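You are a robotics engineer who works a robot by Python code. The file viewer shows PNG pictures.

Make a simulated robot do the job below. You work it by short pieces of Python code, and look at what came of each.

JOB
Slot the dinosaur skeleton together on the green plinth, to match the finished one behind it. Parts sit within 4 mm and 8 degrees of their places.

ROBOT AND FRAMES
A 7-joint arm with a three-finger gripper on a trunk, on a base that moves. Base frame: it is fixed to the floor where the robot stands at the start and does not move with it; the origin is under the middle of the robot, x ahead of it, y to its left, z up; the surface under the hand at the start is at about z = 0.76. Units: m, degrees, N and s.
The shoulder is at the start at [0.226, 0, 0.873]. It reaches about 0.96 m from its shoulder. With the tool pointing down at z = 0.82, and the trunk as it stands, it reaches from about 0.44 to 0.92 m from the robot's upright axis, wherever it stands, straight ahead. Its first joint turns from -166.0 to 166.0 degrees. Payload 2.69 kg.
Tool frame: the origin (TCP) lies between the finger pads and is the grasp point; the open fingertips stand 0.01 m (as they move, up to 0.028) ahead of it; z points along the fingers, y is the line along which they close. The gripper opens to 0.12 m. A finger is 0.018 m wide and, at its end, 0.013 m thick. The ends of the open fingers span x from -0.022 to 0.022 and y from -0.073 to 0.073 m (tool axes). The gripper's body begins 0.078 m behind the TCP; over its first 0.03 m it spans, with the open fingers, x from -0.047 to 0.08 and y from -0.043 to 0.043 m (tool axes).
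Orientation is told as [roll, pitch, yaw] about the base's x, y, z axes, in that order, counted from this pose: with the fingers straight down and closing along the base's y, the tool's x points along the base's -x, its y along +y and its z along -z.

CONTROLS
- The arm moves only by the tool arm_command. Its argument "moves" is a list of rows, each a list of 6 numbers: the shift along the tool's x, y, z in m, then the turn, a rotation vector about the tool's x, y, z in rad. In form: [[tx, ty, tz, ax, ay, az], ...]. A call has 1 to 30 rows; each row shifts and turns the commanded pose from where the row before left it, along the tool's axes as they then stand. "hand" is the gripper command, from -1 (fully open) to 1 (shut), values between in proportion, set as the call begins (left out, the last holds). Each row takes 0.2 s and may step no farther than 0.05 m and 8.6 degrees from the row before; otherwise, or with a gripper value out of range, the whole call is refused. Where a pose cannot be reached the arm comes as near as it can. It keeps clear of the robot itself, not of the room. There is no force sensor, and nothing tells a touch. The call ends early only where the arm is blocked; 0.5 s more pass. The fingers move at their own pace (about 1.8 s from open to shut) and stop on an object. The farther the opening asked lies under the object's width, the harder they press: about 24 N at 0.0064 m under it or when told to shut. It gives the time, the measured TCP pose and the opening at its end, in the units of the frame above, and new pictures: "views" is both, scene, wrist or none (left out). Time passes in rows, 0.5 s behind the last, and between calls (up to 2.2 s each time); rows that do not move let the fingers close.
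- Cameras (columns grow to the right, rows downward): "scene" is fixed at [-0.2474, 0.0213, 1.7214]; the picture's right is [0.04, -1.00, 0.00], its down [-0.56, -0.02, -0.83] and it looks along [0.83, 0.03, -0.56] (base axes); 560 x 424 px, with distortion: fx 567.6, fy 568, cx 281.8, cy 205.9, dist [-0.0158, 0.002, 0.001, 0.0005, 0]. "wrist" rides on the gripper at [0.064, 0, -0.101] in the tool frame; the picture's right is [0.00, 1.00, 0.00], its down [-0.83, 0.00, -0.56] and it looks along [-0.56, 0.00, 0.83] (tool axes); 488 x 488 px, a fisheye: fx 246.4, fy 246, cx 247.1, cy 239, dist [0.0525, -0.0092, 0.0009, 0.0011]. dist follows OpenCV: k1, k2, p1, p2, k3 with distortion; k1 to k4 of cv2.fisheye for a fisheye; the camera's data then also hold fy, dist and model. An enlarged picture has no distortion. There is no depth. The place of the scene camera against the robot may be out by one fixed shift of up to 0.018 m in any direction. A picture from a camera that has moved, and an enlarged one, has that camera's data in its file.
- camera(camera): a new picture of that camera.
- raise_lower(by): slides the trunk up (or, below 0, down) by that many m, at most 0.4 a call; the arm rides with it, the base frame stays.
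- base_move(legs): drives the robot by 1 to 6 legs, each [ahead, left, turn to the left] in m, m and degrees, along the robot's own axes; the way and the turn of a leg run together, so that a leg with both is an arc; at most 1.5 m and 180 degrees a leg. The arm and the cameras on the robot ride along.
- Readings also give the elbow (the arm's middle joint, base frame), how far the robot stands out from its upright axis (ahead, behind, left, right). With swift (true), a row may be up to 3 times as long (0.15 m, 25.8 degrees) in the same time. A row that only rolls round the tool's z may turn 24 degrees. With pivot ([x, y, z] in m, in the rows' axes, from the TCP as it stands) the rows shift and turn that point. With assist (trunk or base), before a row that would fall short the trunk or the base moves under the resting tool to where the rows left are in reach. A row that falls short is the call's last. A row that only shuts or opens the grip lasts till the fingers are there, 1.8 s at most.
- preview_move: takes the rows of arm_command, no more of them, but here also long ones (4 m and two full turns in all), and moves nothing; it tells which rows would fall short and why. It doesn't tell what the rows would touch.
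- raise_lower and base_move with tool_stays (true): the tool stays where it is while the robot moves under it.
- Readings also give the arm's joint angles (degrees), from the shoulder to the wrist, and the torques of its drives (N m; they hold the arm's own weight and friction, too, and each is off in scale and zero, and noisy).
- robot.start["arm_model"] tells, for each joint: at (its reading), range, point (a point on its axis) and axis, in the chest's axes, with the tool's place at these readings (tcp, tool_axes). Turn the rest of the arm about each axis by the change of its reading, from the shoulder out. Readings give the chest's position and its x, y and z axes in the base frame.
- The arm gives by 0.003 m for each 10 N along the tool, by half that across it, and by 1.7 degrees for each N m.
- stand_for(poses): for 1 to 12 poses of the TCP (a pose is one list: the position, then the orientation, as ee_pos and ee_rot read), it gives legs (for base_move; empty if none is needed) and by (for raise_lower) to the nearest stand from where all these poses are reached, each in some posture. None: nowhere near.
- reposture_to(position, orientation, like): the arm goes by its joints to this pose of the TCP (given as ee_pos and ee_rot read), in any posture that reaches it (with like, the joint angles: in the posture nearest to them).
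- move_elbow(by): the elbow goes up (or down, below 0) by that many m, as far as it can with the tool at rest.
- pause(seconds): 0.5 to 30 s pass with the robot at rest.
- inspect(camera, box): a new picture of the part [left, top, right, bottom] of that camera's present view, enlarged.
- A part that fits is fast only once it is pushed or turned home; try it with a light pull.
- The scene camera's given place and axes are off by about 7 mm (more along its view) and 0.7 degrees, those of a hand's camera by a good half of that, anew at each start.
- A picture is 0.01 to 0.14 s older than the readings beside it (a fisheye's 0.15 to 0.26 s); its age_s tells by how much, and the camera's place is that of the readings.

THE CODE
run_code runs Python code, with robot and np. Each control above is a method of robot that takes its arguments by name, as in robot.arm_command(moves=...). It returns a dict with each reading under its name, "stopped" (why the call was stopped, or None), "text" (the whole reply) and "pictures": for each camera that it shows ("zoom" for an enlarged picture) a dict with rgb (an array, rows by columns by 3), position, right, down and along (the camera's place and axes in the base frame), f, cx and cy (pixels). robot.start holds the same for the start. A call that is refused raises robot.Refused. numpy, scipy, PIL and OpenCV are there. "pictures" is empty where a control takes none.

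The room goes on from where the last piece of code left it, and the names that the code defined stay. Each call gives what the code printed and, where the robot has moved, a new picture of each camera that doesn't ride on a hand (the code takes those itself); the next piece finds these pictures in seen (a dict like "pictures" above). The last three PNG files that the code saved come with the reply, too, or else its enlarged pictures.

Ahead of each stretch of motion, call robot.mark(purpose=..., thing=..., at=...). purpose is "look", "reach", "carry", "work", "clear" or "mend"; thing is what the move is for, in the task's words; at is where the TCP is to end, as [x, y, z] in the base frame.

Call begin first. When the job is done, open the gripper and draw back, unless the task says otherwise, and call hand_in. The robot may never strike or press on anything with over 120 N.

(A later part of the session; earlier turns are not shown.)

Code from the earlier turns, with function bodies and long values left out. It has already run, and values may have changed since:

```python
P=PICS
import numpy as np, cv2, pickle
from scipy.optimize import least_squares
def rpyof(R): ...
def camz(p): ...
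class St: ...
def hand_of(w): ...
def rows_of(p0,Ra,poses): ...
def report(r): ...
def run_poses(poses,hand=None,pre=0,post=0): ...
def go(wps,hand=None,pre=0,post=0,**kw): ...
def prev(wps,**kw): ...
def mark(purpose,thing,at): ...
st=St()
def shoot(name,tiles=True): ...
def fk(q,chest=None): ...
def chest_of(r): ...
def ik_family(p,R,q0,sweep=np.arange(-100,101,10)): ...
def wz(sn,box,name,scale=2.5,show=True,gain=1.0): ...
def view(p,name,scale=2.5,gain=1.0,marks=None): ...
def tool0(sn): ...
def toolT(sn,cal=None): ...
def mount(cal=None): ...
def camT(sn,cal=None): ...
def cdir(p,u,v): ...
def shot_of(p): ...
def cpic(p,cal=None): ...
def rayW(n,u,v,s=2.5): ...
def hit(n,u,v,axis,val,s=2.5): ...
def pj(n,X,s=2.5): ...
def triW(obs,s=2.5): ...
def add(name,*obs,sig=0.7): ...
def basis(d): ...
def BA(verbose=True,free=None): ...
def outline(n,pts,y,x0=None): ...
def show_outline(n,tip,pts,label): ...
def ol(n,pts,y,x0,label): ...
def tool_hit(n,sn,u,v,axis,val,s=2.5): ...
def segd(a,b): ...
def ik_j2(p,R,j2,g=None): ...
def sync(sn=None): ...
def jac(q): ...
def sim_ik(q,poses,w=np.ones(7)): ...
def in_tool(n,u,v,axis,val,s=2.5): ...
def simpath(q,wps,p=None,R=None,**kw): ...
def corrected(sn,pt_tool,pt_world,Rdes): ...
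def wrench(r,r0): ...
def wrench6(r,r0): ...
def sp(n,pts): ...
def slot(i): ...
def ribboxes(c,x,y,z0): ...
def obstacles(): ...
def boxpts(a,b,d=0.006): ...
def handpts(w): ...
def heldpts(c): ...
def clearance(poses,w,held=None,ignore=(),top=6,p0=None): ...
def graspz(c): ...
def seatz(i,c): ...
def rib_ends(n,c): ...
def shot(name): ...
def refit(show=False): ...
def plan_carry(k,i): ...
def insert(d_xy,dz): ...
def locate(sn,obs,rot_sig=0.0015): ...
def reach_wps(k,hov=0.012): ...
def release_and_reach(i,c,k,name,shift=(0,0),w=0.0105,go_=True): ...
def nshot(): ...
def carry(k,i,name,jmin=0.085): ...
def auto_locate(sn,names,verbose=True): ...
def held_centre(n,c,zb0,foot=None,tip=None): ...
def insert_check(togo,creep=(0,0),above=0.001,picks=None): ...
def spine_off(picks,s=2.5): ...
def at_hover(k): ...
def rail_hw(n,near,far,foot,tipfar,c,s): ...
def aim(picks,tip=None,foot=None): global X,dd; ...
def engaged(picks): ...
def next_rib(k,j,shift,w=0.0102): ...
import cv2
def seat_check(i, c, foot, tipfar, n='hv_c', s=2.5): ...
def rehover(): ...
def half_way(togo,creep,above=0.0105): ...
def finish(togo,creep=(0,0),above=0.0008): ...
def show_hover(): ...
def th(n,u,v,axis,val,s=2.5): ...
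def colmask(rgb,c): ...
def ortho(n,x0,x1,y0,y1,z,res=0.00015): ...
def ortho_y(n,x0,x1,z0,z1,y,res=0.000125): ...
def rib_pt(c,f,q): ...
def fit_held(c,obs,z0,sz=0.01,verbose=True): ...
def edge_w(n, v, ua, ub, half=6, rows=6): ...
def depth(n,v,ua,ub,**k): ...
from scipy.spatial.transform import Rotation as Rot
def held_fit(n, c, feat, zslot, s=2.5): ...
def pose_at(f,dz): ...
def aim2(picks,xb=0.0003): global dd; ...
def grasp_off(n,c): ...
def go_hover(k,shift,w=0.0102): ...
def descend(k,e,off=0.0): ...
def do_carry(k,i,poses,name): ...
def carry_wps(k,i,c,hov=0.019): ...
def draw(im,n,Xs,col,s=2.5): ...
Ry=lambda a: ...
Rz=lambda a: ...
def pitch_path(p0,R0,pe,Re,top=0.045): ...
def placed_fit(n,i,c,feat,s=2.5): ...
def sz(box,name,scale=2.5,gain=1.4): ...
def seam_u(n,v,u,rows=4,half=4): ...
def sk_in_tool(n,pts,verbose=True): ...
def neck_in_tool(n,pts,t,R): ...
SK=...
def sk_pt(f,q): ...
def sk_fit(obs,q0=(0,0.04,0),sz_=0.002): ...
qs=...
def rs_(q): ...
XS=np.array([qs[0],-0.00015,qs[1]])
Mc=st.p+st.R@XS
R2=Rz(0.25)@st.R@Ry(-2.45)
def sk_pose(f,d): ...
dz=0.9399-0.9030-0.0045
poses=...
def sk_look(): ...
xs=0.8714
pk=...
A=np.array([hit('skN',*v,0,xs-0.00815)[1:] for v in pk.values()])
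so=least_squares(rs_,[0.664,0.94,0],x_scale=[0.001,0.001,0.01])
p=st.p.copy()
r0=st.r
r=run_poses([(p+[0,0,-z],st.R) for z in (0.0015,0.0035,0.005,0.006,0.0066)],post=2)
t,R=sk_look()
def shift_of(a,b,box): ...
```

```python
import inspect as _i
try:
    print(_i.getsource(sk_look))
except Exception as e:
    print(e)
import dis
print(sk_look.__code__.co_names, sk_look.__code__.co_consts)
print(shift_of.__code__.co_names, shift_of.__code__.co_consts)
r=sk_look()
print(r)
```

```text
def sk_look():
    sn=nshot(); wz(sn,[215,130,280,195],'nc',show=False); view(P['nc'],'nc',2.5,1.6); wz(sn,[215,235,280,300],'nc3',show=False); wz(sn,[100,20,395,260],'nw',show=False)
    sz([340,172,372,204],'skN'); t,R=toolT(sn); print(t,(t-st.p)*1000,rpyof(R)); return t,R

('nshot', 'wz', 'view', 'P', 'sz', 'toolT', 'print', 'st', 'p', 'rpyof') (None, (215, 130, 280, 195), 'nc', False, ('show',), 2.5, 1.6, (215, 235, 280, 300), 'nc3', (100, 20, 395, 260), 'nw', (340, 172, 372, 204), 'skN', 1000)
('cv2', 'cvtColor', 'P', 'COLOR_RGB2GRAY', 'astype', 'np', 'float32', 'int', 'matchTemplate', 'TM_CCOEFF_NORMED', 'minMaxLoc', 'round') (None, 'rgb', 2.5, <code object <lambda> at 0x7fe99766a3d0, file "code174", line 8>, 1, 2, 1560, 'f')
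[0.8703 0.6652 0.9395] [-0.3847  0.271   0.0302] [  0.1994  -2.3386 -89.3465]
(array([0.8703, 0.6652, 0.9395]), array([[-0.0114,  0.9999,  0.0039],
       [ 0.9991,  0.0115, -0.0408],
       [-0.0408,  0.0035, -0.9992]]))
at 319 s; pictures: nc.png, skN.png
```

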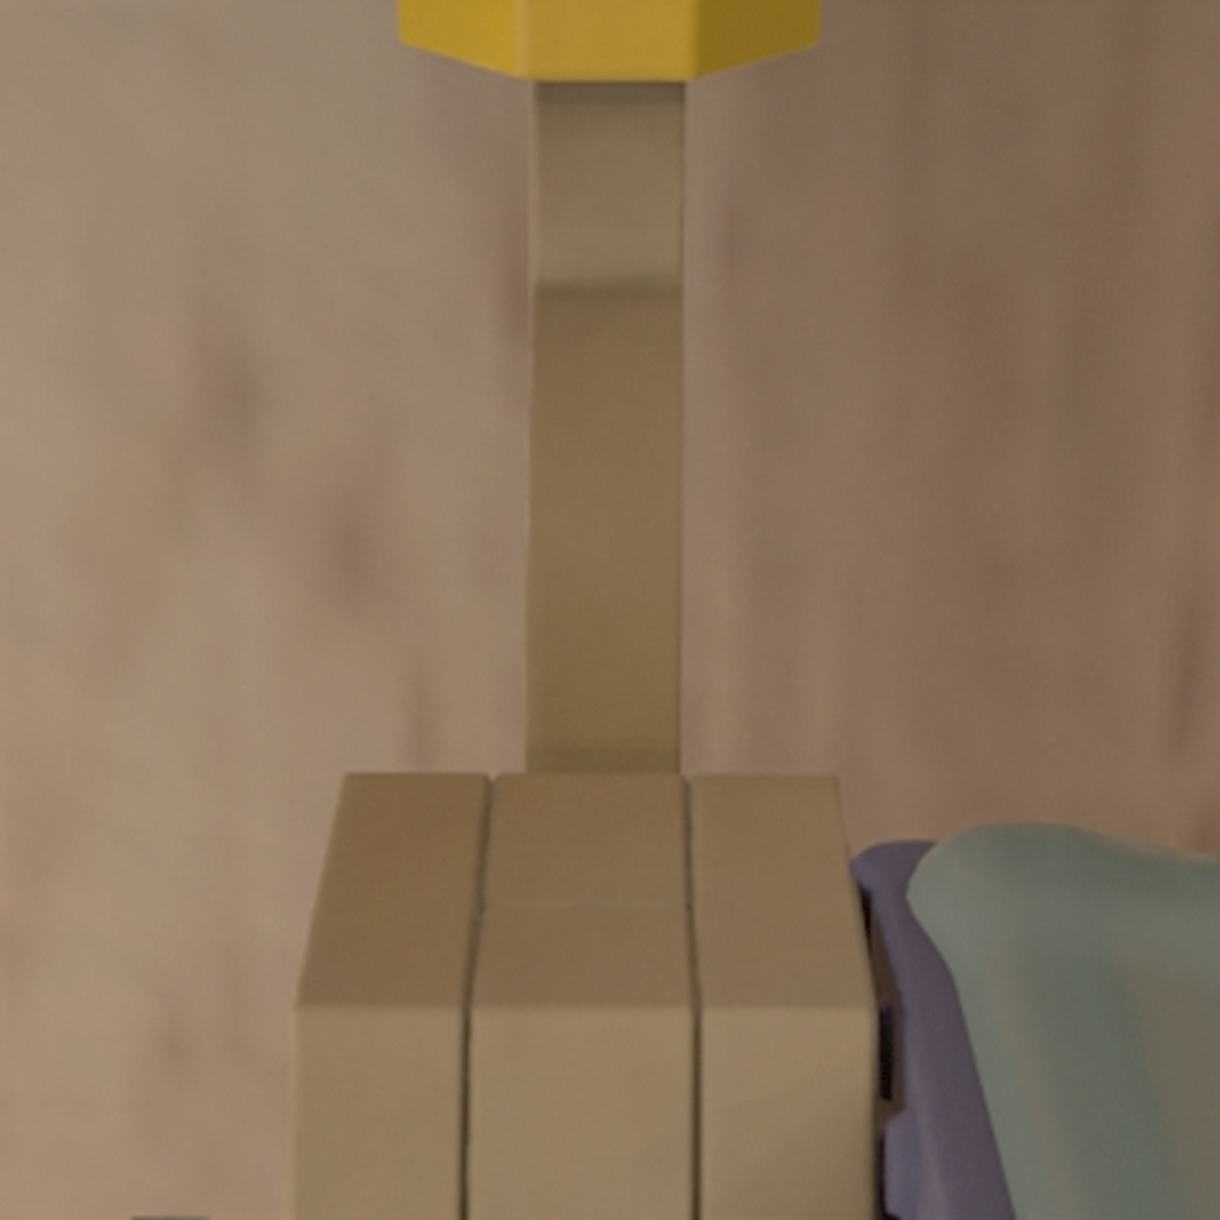

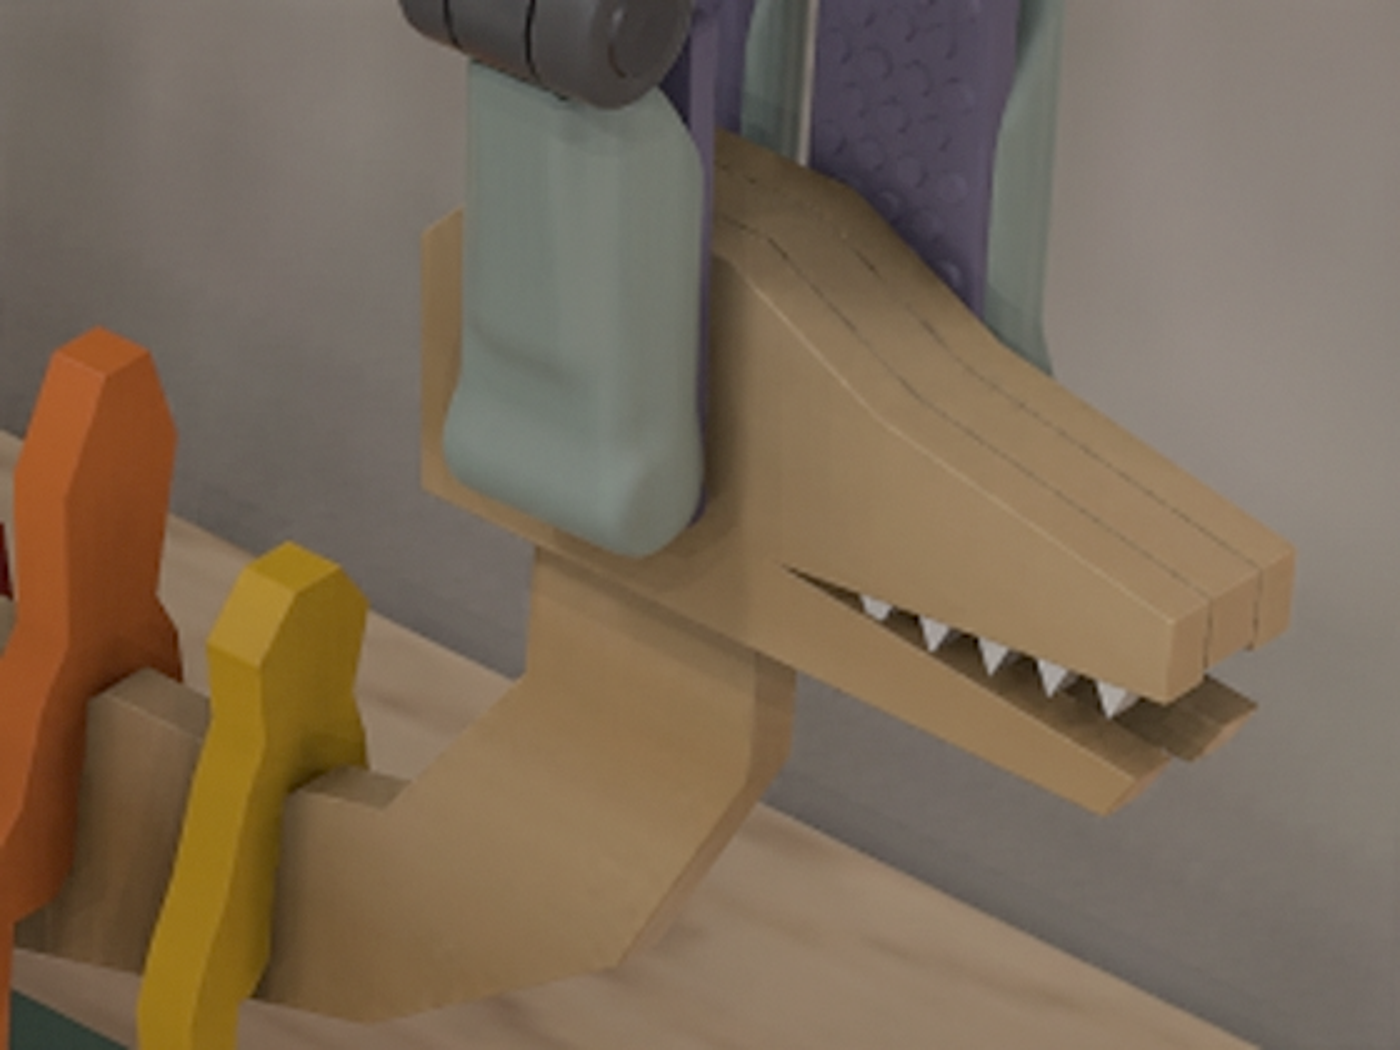

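```python
mark('carry','skull',[0.8711,0.6649,0.930])
r0=st.r
R=st.R.copy()
ps=[(np.array([0.8710,0.6649,0.9380]),R),(np.array([0.8711,0.6649,0.9358]),R),(np.array([0.8711,0.6649,0.9340]),R)]
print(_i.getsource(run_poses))
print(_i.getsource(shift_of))
```

```text
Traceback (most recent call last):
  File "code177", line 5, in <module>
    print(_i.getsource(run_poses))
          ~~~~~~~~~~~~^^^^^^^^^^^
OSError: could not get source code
at 319 s; pictures: none, as the robot has not moved
```

```python
dis.dis(run_poses)
```

```text
49            RESUME                   0

  50            LOAD_CONST               1 (0.0)
                BUILD_LIST               1
                LOAD_CONST               2 (6)
                BINARY_OP                5 (*)
                BUILD_LIST               1
                LOAD_FAST                2 (pre)
                BINARY_OP                5 (*)
                LOAD_GLOBAL              1 (rows_of + NULL)
                LOAD_GLOBAL              2 (st)
                LOAD_ATTR                4 (p)
                LOAD_GLOBAL              2 (st)
                LOAD_ATTR                6 (R)
                LOAD_FAST                0 (poses)
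                CALL                     3
                BINARY_OP                0 (+)
                LOAD_CONST               1 (0.0)
                BUILD_LIST               1
                LOAD_CONST               2 (6)
                BINARY_OP                5 (*)
                BUILD_LIST               1
                LOAD_FAST                3 (post)
                BINARY_OP                5 (*)
                BINARY_OP                0 (+)
                STORE_FAST               4 (rows)

  51            LOAD_GLOBAL              9 (len + NULL)
                LOAD_FAST                4 (rows)
                CALL                     1
                LOAD_CONST               3 (30)
                COMPARE_OP              58 (bool(<=))
                POP_JUMP_IF_TRUE        16 (to L1)
                LOAD_ASSERTION_ERROR
                LOAD_GLOBAL              9 (len + NULL)
                LOAD_FAST                4 (rows)
                CALL                     1
                CALL                     0
                RAISE_VARARGS            1

  52    L1:     LOAD_FAST                1 (hand)
                POP_JUMP_IF_NOT_NONE     2 (to L2)
                BUILD_MAP                0
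                JUMP_FORWARD             8 (to L3)
        L2:     LOAD_GLOBAL             11 (dict + NULL)
                LOAD_FAST                1 (hand)
                LOAD_CONST               4 (('hand',))
                CALL_KW                  1
        L3:     STORE_FAST               5 (kw)

  53            LOAD_GLOBAL             12 (robot)
                LOAD_ATTR               14 (arm_command)
                PUSH_NULL
                LOAD_CONST              10 (())
                LOAD_CONST               5 ('moves')
                LOAD_FAST                4 (rows)
                BUILD_MAP                1
                LOAD_FAST                5 (kw)
                DICT_MERGE               1
                CALL_FUNCTION_EX         1
                STORE_FAST               6 (r)

  54            LOAD_FAST                0 (poses)
                TO_BOOL
                POP_JUMP_IF_FALSE       63 (to L4)
                LOAD_FAST                0 (poses)
                LOAD_CONST               6 (-1)
                BINARY_SUBSCR
                LOAD_CONST               7 (0)
                BINARY_SUBSCR
                LOAD_ATTR               17 (copy + NULL|self)
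                CALL                     0
                LOAD_FAST                0 (poses)
                LOAD_CONST               6 (-1)
                BINARY_SUBSCR
                LOAD_CONST               8 (1)
                BINARY_SUBSCR
                LOAD_ATTR               17 (copy + NULL|self)
                CALL                     0
                SWAP                     2
                LOAD_GLOBAL              2 (st)
                STORE_ATTR               2 (p)
                LOAD_GLOBAL              2 (st)
                STORE_ATTR               3 (R)

  55    L4:     LOAD_GLOBAL             19 (report + NULL)
                LOAD_FAST                6 (r)
                CALL                     1
                POP_TOP
                LOAD_GLOBAL              2 (st)
                LOAD_ATTR               20 (log)
                LOAD_ATTR               23 (append + NULL|self)
                LOAD_GLOBAL              2 (st)
                LOAD_ATTR                4 (p)
                LOAD_ATTR               17 (copy + NULL|self)
                CALL                     0
                LOAD_GLOBAL              2 (st)
                LOAD_ATTR                6 (R)
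                LOAD_ATTR               17 (copy + NULL|self)
                CALL                     0
                LOAD_FAST                6 (r)
                LOAD_ATTR               25 (items + NULL|self)
                CALL                     0
                GET_ITER
                LOAD_FAST_AND_CLEAR      7 (k)
                LOAD_FAST_AND_CLEAR      8 (v)
                SWAP                     3
        L5:     BUILD_MAP                0
                SWAP                     2
                GET_ITER
        L6:     FOR_ITER                15 (to L9)
                UNPACK_SEQUENCE          2
                STORE_FAST_STORE_FAST  120 (k, v)
                LOAD_FAST                7 (k)
                LOAD_CONST               9 ('pictures')
                COMPARE_OP             119 (bool(!=))
        L7:     POP_JUMP_IF_TRUE         2 (to L8)
                JUMP_BACKWARD           13 (to L6)
        L8:     LOAD_FAST_LOAD_FAST    120 (k, v)
                MAP_ADD                  2
                JUMP_BACKWARD           17 (to L6)
        L9:     END_FOR
                POP_TOP
       L10:     SWAP                     3
                STORE_FAST               8 (v)
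                STORE_FAST               7 (k)
                BUILD_TUPLE              3
                CALL                     1
                POP_TOP

  56            LOAD_FAST                6 (r)
                RETURN_VALUE

  --   L11:     SWAP                     2
                POP_TOP

  55            SWAP                     3
                STORE_FAST               8 (v)
                STORE_FAST               7 (k)
                RERAISE                  0
ExceptionTable:
  L5 to L7 -> L11 [7]
  L8 to L10 -> L11 [7]
at 319 s; pictures: none, as the robot has not moved
```

```python
P['skN1']=P['skN']; P['nc3a']=P['nc3']; P['nca']=P['nc']
mark('carry','skull',[0.8711,0.6649,0.930])
r0=st.r
r=run_poses(ps,post=2)
print('wrench',wrench(r,r0))
t,Rr=sk_look()
print('yellow rib',shift_of('skN0','skN',(190,520,420,830)))
print('neck',shift_of('skN0','skN',(300,780,720,1040)))
```

```text
t 319.6 meas [0.8712 0.6642 0.9338] [  0.2  -2.3 -89.4] | cmd [0.8711 0.6649 0.934 ] [ -0.    -2.45 -89.58] | grip 0.0162 stopped None
   q [-4.1, 110.0, 95.7, 67.6, 68.7, 90.4, -155.1] elbow [0.685 0.984 1.141] trunk [-0.599, 0.014] tau [-0.37, 20.38, -9.71, -3.76, 0.12, -0.02, 0.02]
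   EXTRA {"joints allow a turn about the tool's z of": [330.0, -20.0]}
wrench [ 1.1424 -0.6179  0.0622]
[0.8717 0.6648 0.934 ] [ 0.6132 -0.1198  0.0152] [  0.1969  -2.2965 -89.27  ]
yellow rib [ 0.08 -0.04  0.99]
neck [ 0.04 -0.04  0.99]
at 320 s; pictures: scene, nc.png, skN.png
```

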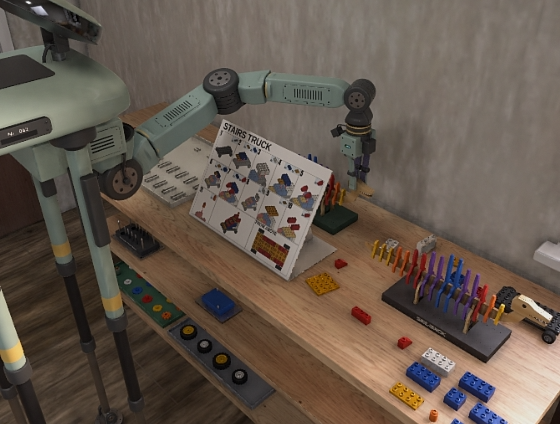

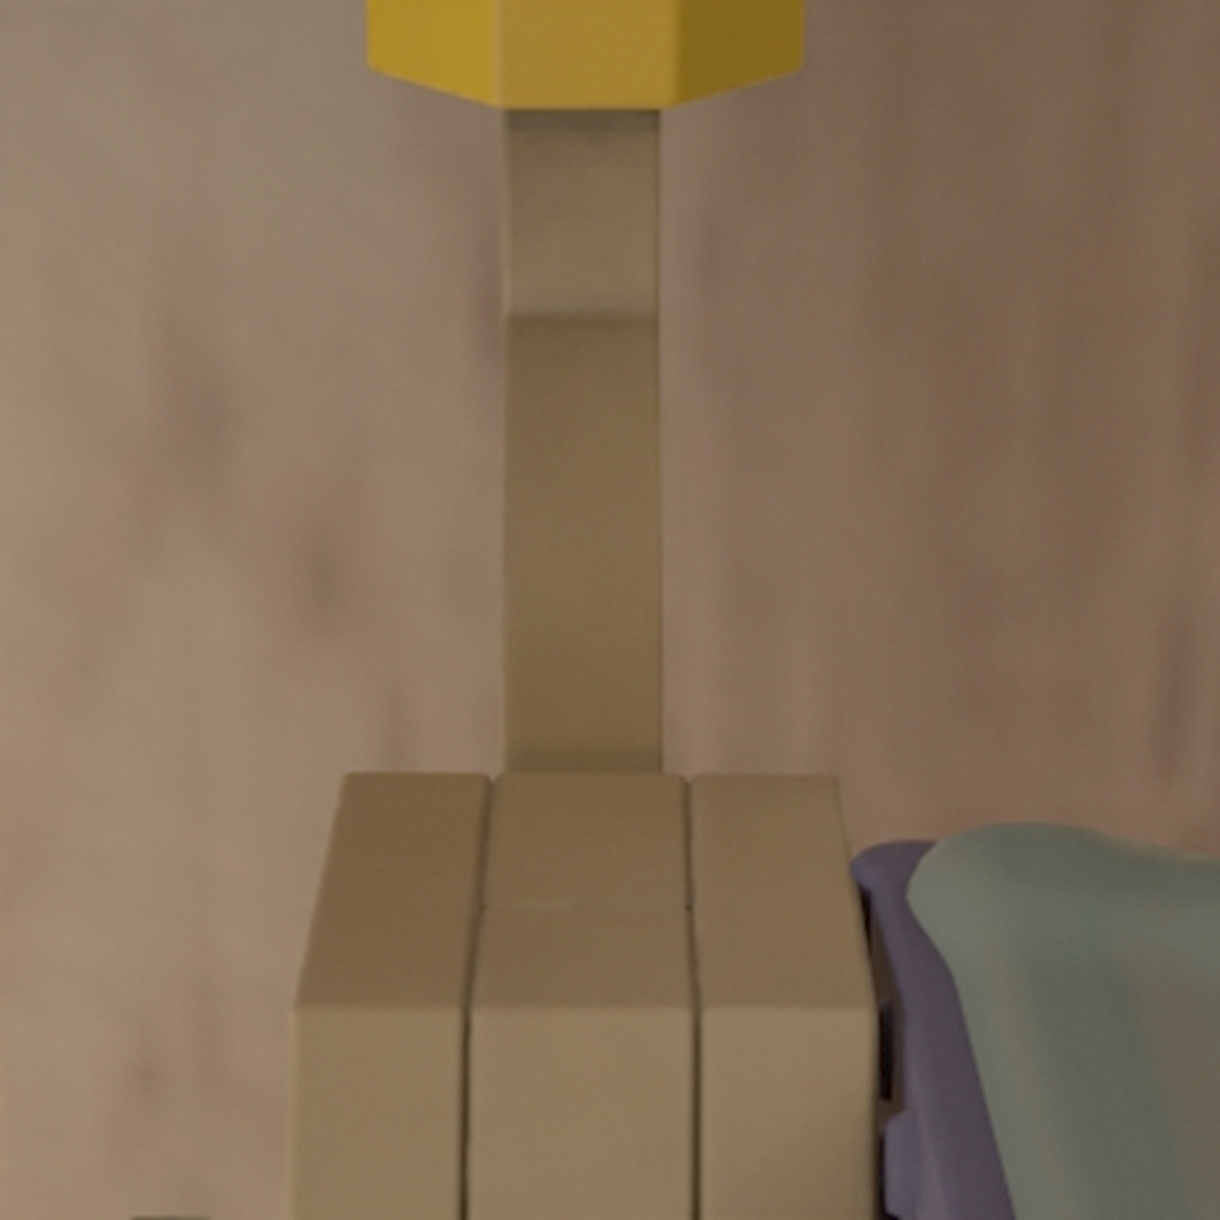

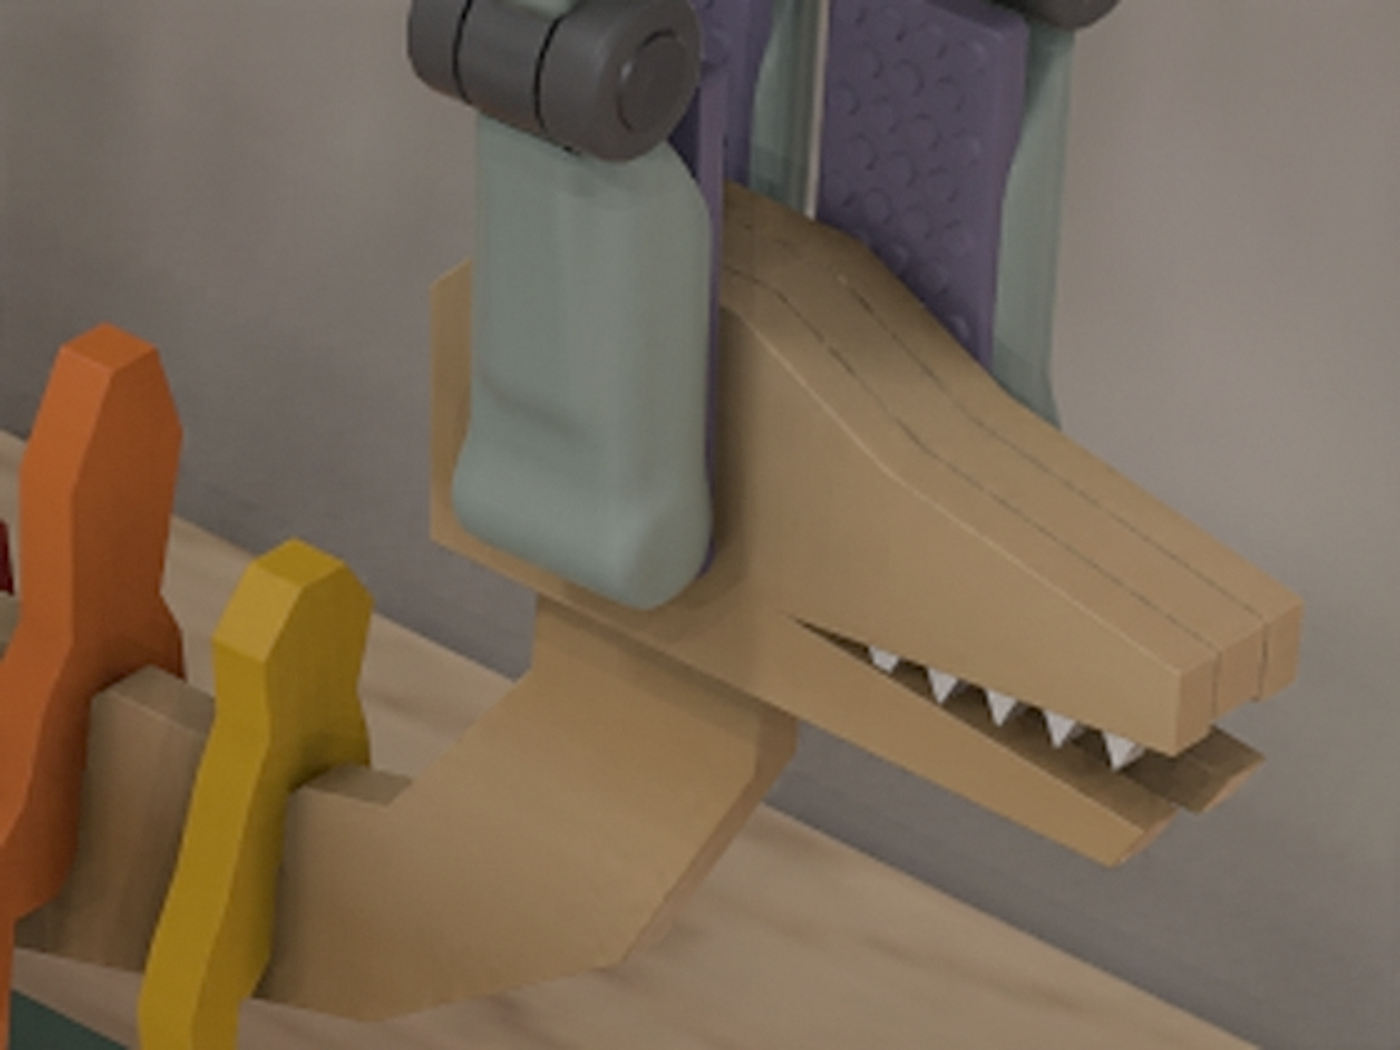

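```python
P['skN2']=P['skN']
r0=st.r
ps=[(np.array([0.8710,0.6650,0.9322]),R),(np.array([0.8709,0.6650,0.9308]),R),(np.array([0.8709,0.6650,0.9300]),R)]
r=run_poses(ps,post=2)
print('wrench',wrench(r,r0))
t,Rr=sk_look()
print('yellow rib',shift_of('skN0','skN',(190,520,420,830)))
print('neck',shift_of('skN0','skN',(300,820,720,1040)))
sz([486,278,560,340],'skM')
```

```text
t 320.7 meas [0.873  0.6652 0.9302] [  0.2  -2.3 -89.4] | cmd [0.8709 0.665  0.93  ] [ -0.    -2.45 -89.58] | grip 0.0162 stopped None
   q [-4.4, 109.7, 95.8, 68.0, 68.8, 90.0, -155.1] elbow [0.688 0.986 1.141] trunk [-0.599, 0.014] tau [-0.4, 20.23, -9.43, -3.56, 0.16, 0.01, 0.05]
   EXTRA {"joints allow a turn about the tool's z of": [330.0, -20.0]}
wrench [ 0.244  -0.2537  0.4234]
[0.8734 0.6658 0.9295] [ 2.4674  0.8021 -0.4628] [  0.2227  -2.2488 -89.3652]
yellow rib [-0.12 -0.29  0.98]
neck [-0.19 -0.29  0.99]
at 321 s; pictures: scene, nc.png, skN.png, skM.png
```

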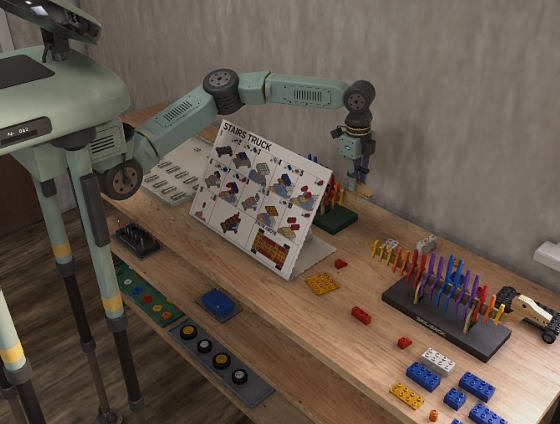

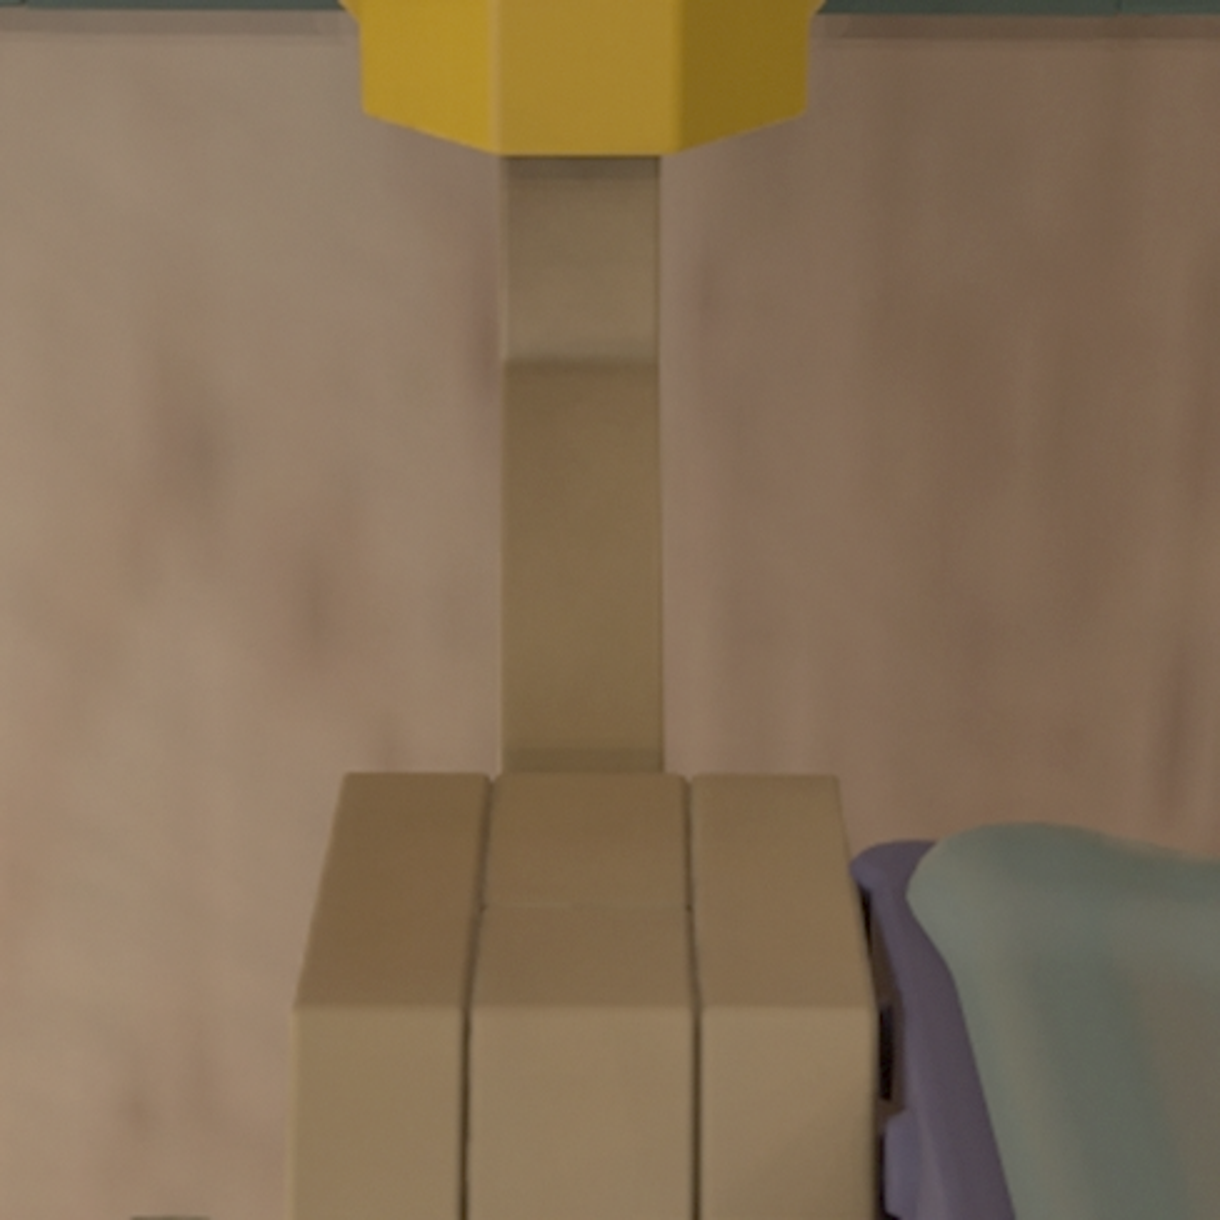

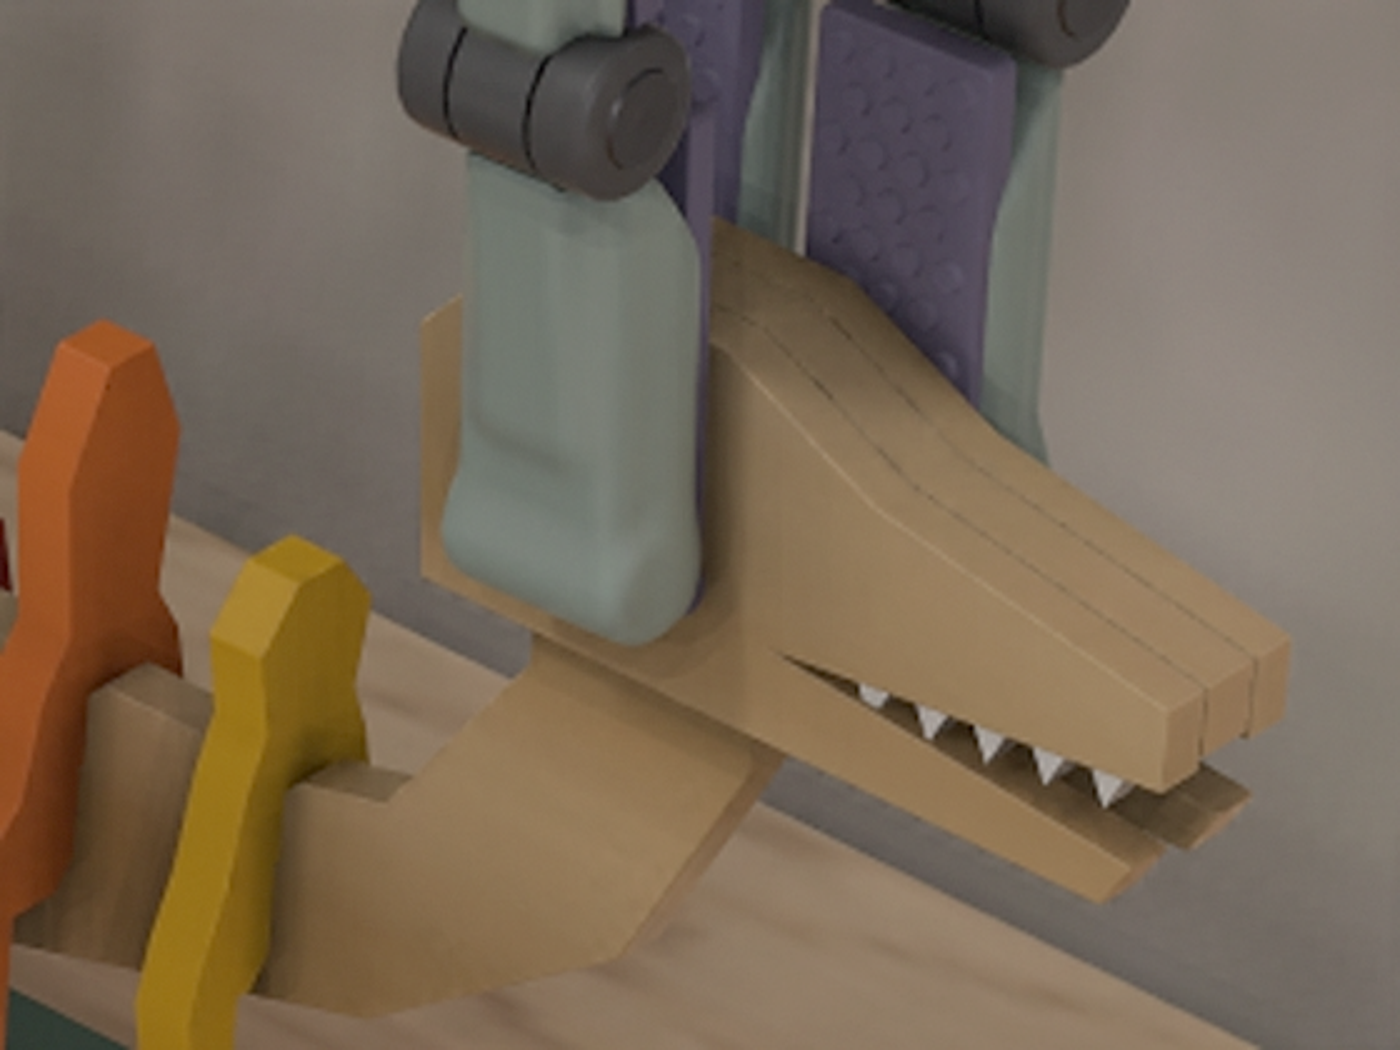

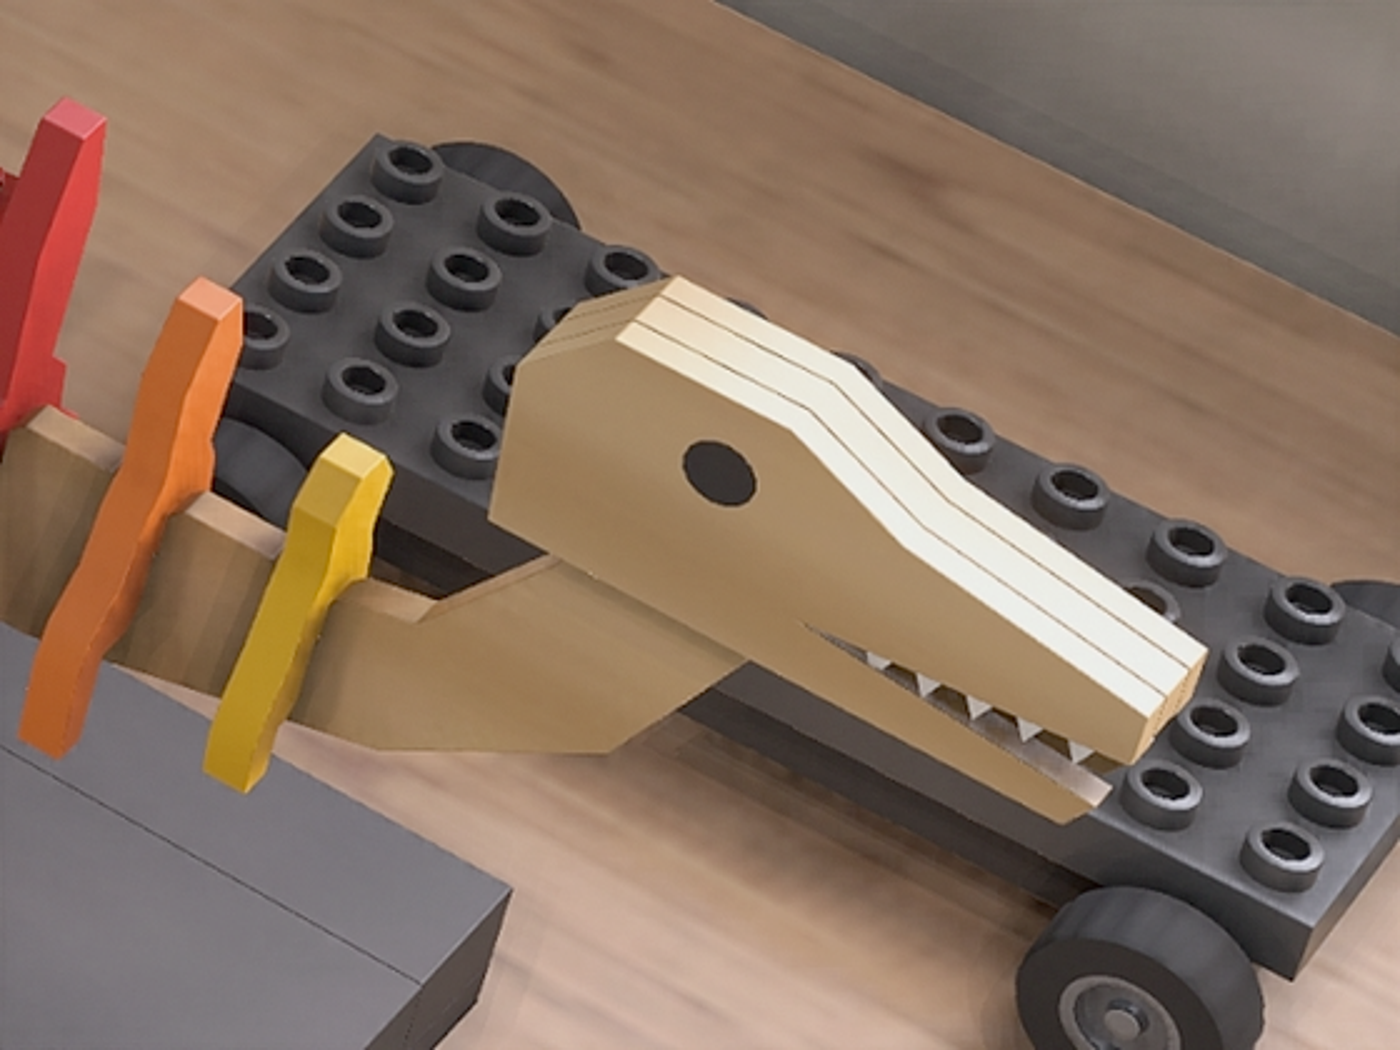

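```python
xm=0.7588; xn=0.8705
def H(n,u,v,x): return np.array(hit(n,u,v,0,x))
M=dict(notch=H('skM',418,622,xm-0.003),corner=H('skM',605,752,xm-0.003),sb=H('skM',490,518,xm-0.0083),nose=H('skM',1150,712,xm-0.0083),chin=H('skM',1060,823,xm-0.0083))
N=dict(notch=H('skN',388,800,xn-0.003),corner=H('skN',612,960,xn-0.003),sb=H('skN',422,575,xn-0.0083),nose=H('skN',1165,708,xn-0.0083),chin=H('skN',1100,903,xn-0.0083))
for k in M: print(k,M[k],N[k],'rel',np.round((M[k]-M['notch'])*1000,1),np.round((N[k]-N['notch'])*1000,1))
```

```text
notch [0.7558 0.1524 0.8647] [0.8675 0.6895 0.8648] rel [0. 0. 0.] [0. 0. 0.]
corner [0.7558 0.1267 0.8607] [0.8675 0.6644 0.8603] rel [  0.  -25.6  -4. ] [  0.  -25.1  -4.5]
sb [0.7505 0.1461 0.89  ] [0.8622 0.6835 0.8921] rel [-5.3 -6.2 25.4] [-5.3 -5.9 27.3]
nose [0.7505 0.0695 0.912 ] [0.8622 0.6071 0.9136] rel [ -5.3 -82.9  47.4] [ -5.3 -82.3  48.8]
chin [0.7505 0.0745 0.8903] [0.8622 0.6115 0.8929] rel [ -5.3 -77.9  25.7] [ -5.3 -78.   28.1]
at 321 s; pictures: none, as the robot has not moved
```

```python
P['skN3']=P['skN']
r0=st.r
ps=[(np.array([0.8708,0.6649,0.9292]),R),(np.array([0.8707,0.6648,0.9286]),R)]
r=run_poses(ps,post=2)
print('wrench',wrench(r,r0))
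t,Rr=sk_look()
print('yellow rib',shift_of('skN0','skN',(190,520,420,830)))
print('neck',shift_of('skN0','skN',(300,820,720,1040)))
print('skull',shift_of('skN3','skN',(850,600,1320,920)))
```

```text
t 321.6 meas [0.8714 0.6636 0.929 ] [  0.2  -2.3 -89.4] | cmd [0.8707 0.6648 0.9286] [ -0.    -2.45 -89.58] | grip 0.0162 stopped None
   q [-4.5, 109.7, 95.8, 68.5, 68.8, 89.8, -155.5] elbow [0.688 0.987 1.14 ] trunk [-0.599, 0.014] tau [-0.29, 20.51, -9.71, -3.92, 0.03, 0.01, 0.07]
   EXTRA {"joints allow a turn about the tool's z of": [330.0, -20.0]}
wrench [-0.3204  0.3298 -0.6201]
[0.8711 0.6648 0.929 ] [0.3702 0.0201 0.4224] [  0.2193  -2.3085 -89.3769]
yellow rib [-0.4  -0.07  0.98]
neck [-0.4  -0.09  0.99]
skull [-0.91  1.64  0.93]
at 322 s; pictures: scene, nc.png, skN.png
```

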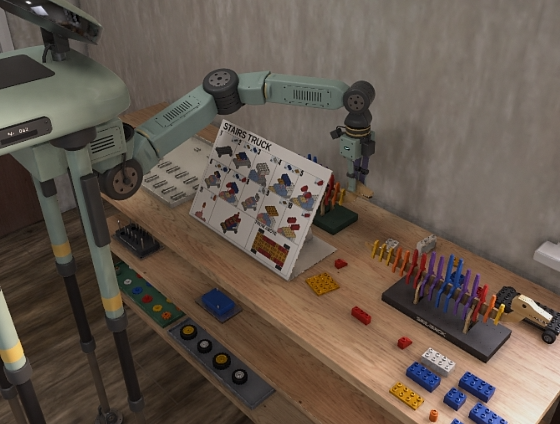

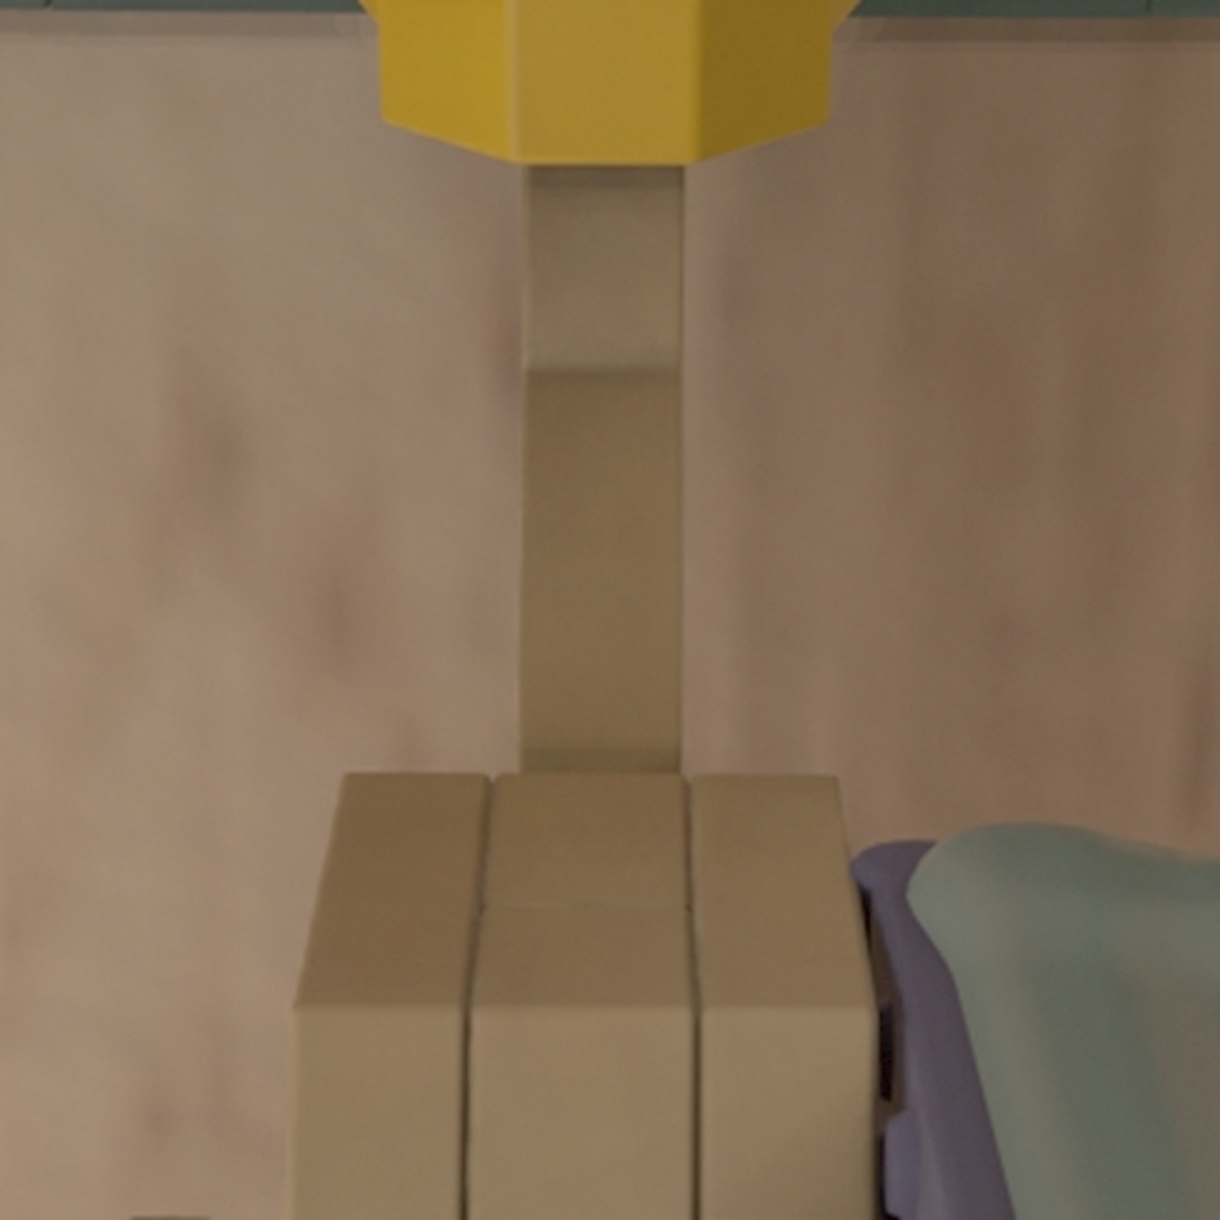

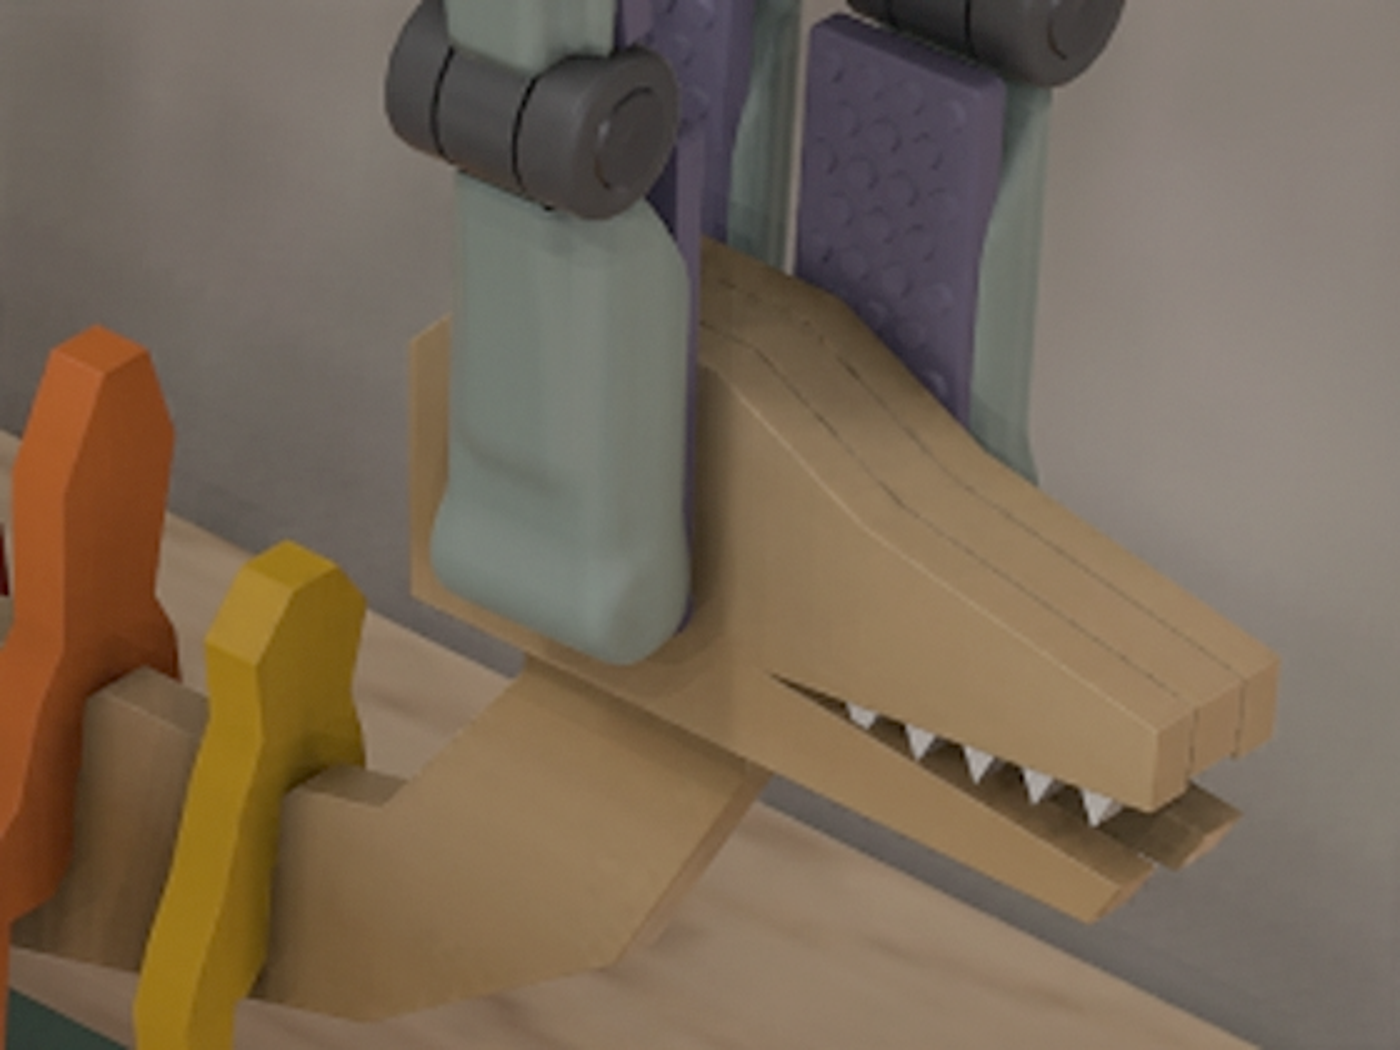

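```python
P['skN4']=P['skN']
mark('clear','skull',[0.8707,0.655,1.05])
r=run_poses([],hand=hand_of(0.034),pre=3)
t,Rr=sk_look()
print('yellow rib',shift_of('skN0','skN',(190,520,420,830)))
print('neck',shift_of('skN0','skN',(300,820,720,1040)))
print('skull nose',shift_of('skN4','skN',(850,620,1320,940)))
```

```text
t 322.8 meas [0.8715 0.6637 0.929 ] [  0.2  -2.3 -89.4] | cmd [0.8707 0.6648 0.9286] [ -0.    -2.45 -89.58] | grip 0.0336 stopped None
   q [-4.5, 109.7, 95.8, 68.5, 68.8, 89.8, -155.5] elbow [0.688 0.987 1.14 ] trunk [-0.599, 0.014] tau [-0.17, 20.52, -9.56, -3.92, 0.09, -0.11, 0.04]
   EXTRA {"joints allow a turn about the tool's z of": [330.0, -20.0]}
[0.8711 0.6649 0.929 ] [0.4105 0.124  0.4232] [  0.2195  -2.31   -89.3735]
yellow rib [-0.1   0.01  0.9 ]
neck [-0.22  0.08  0.96]
skull nose [0.55 1.85 0.9 ]
at 323 s; pictures: scene, nc.png, skN.png
```

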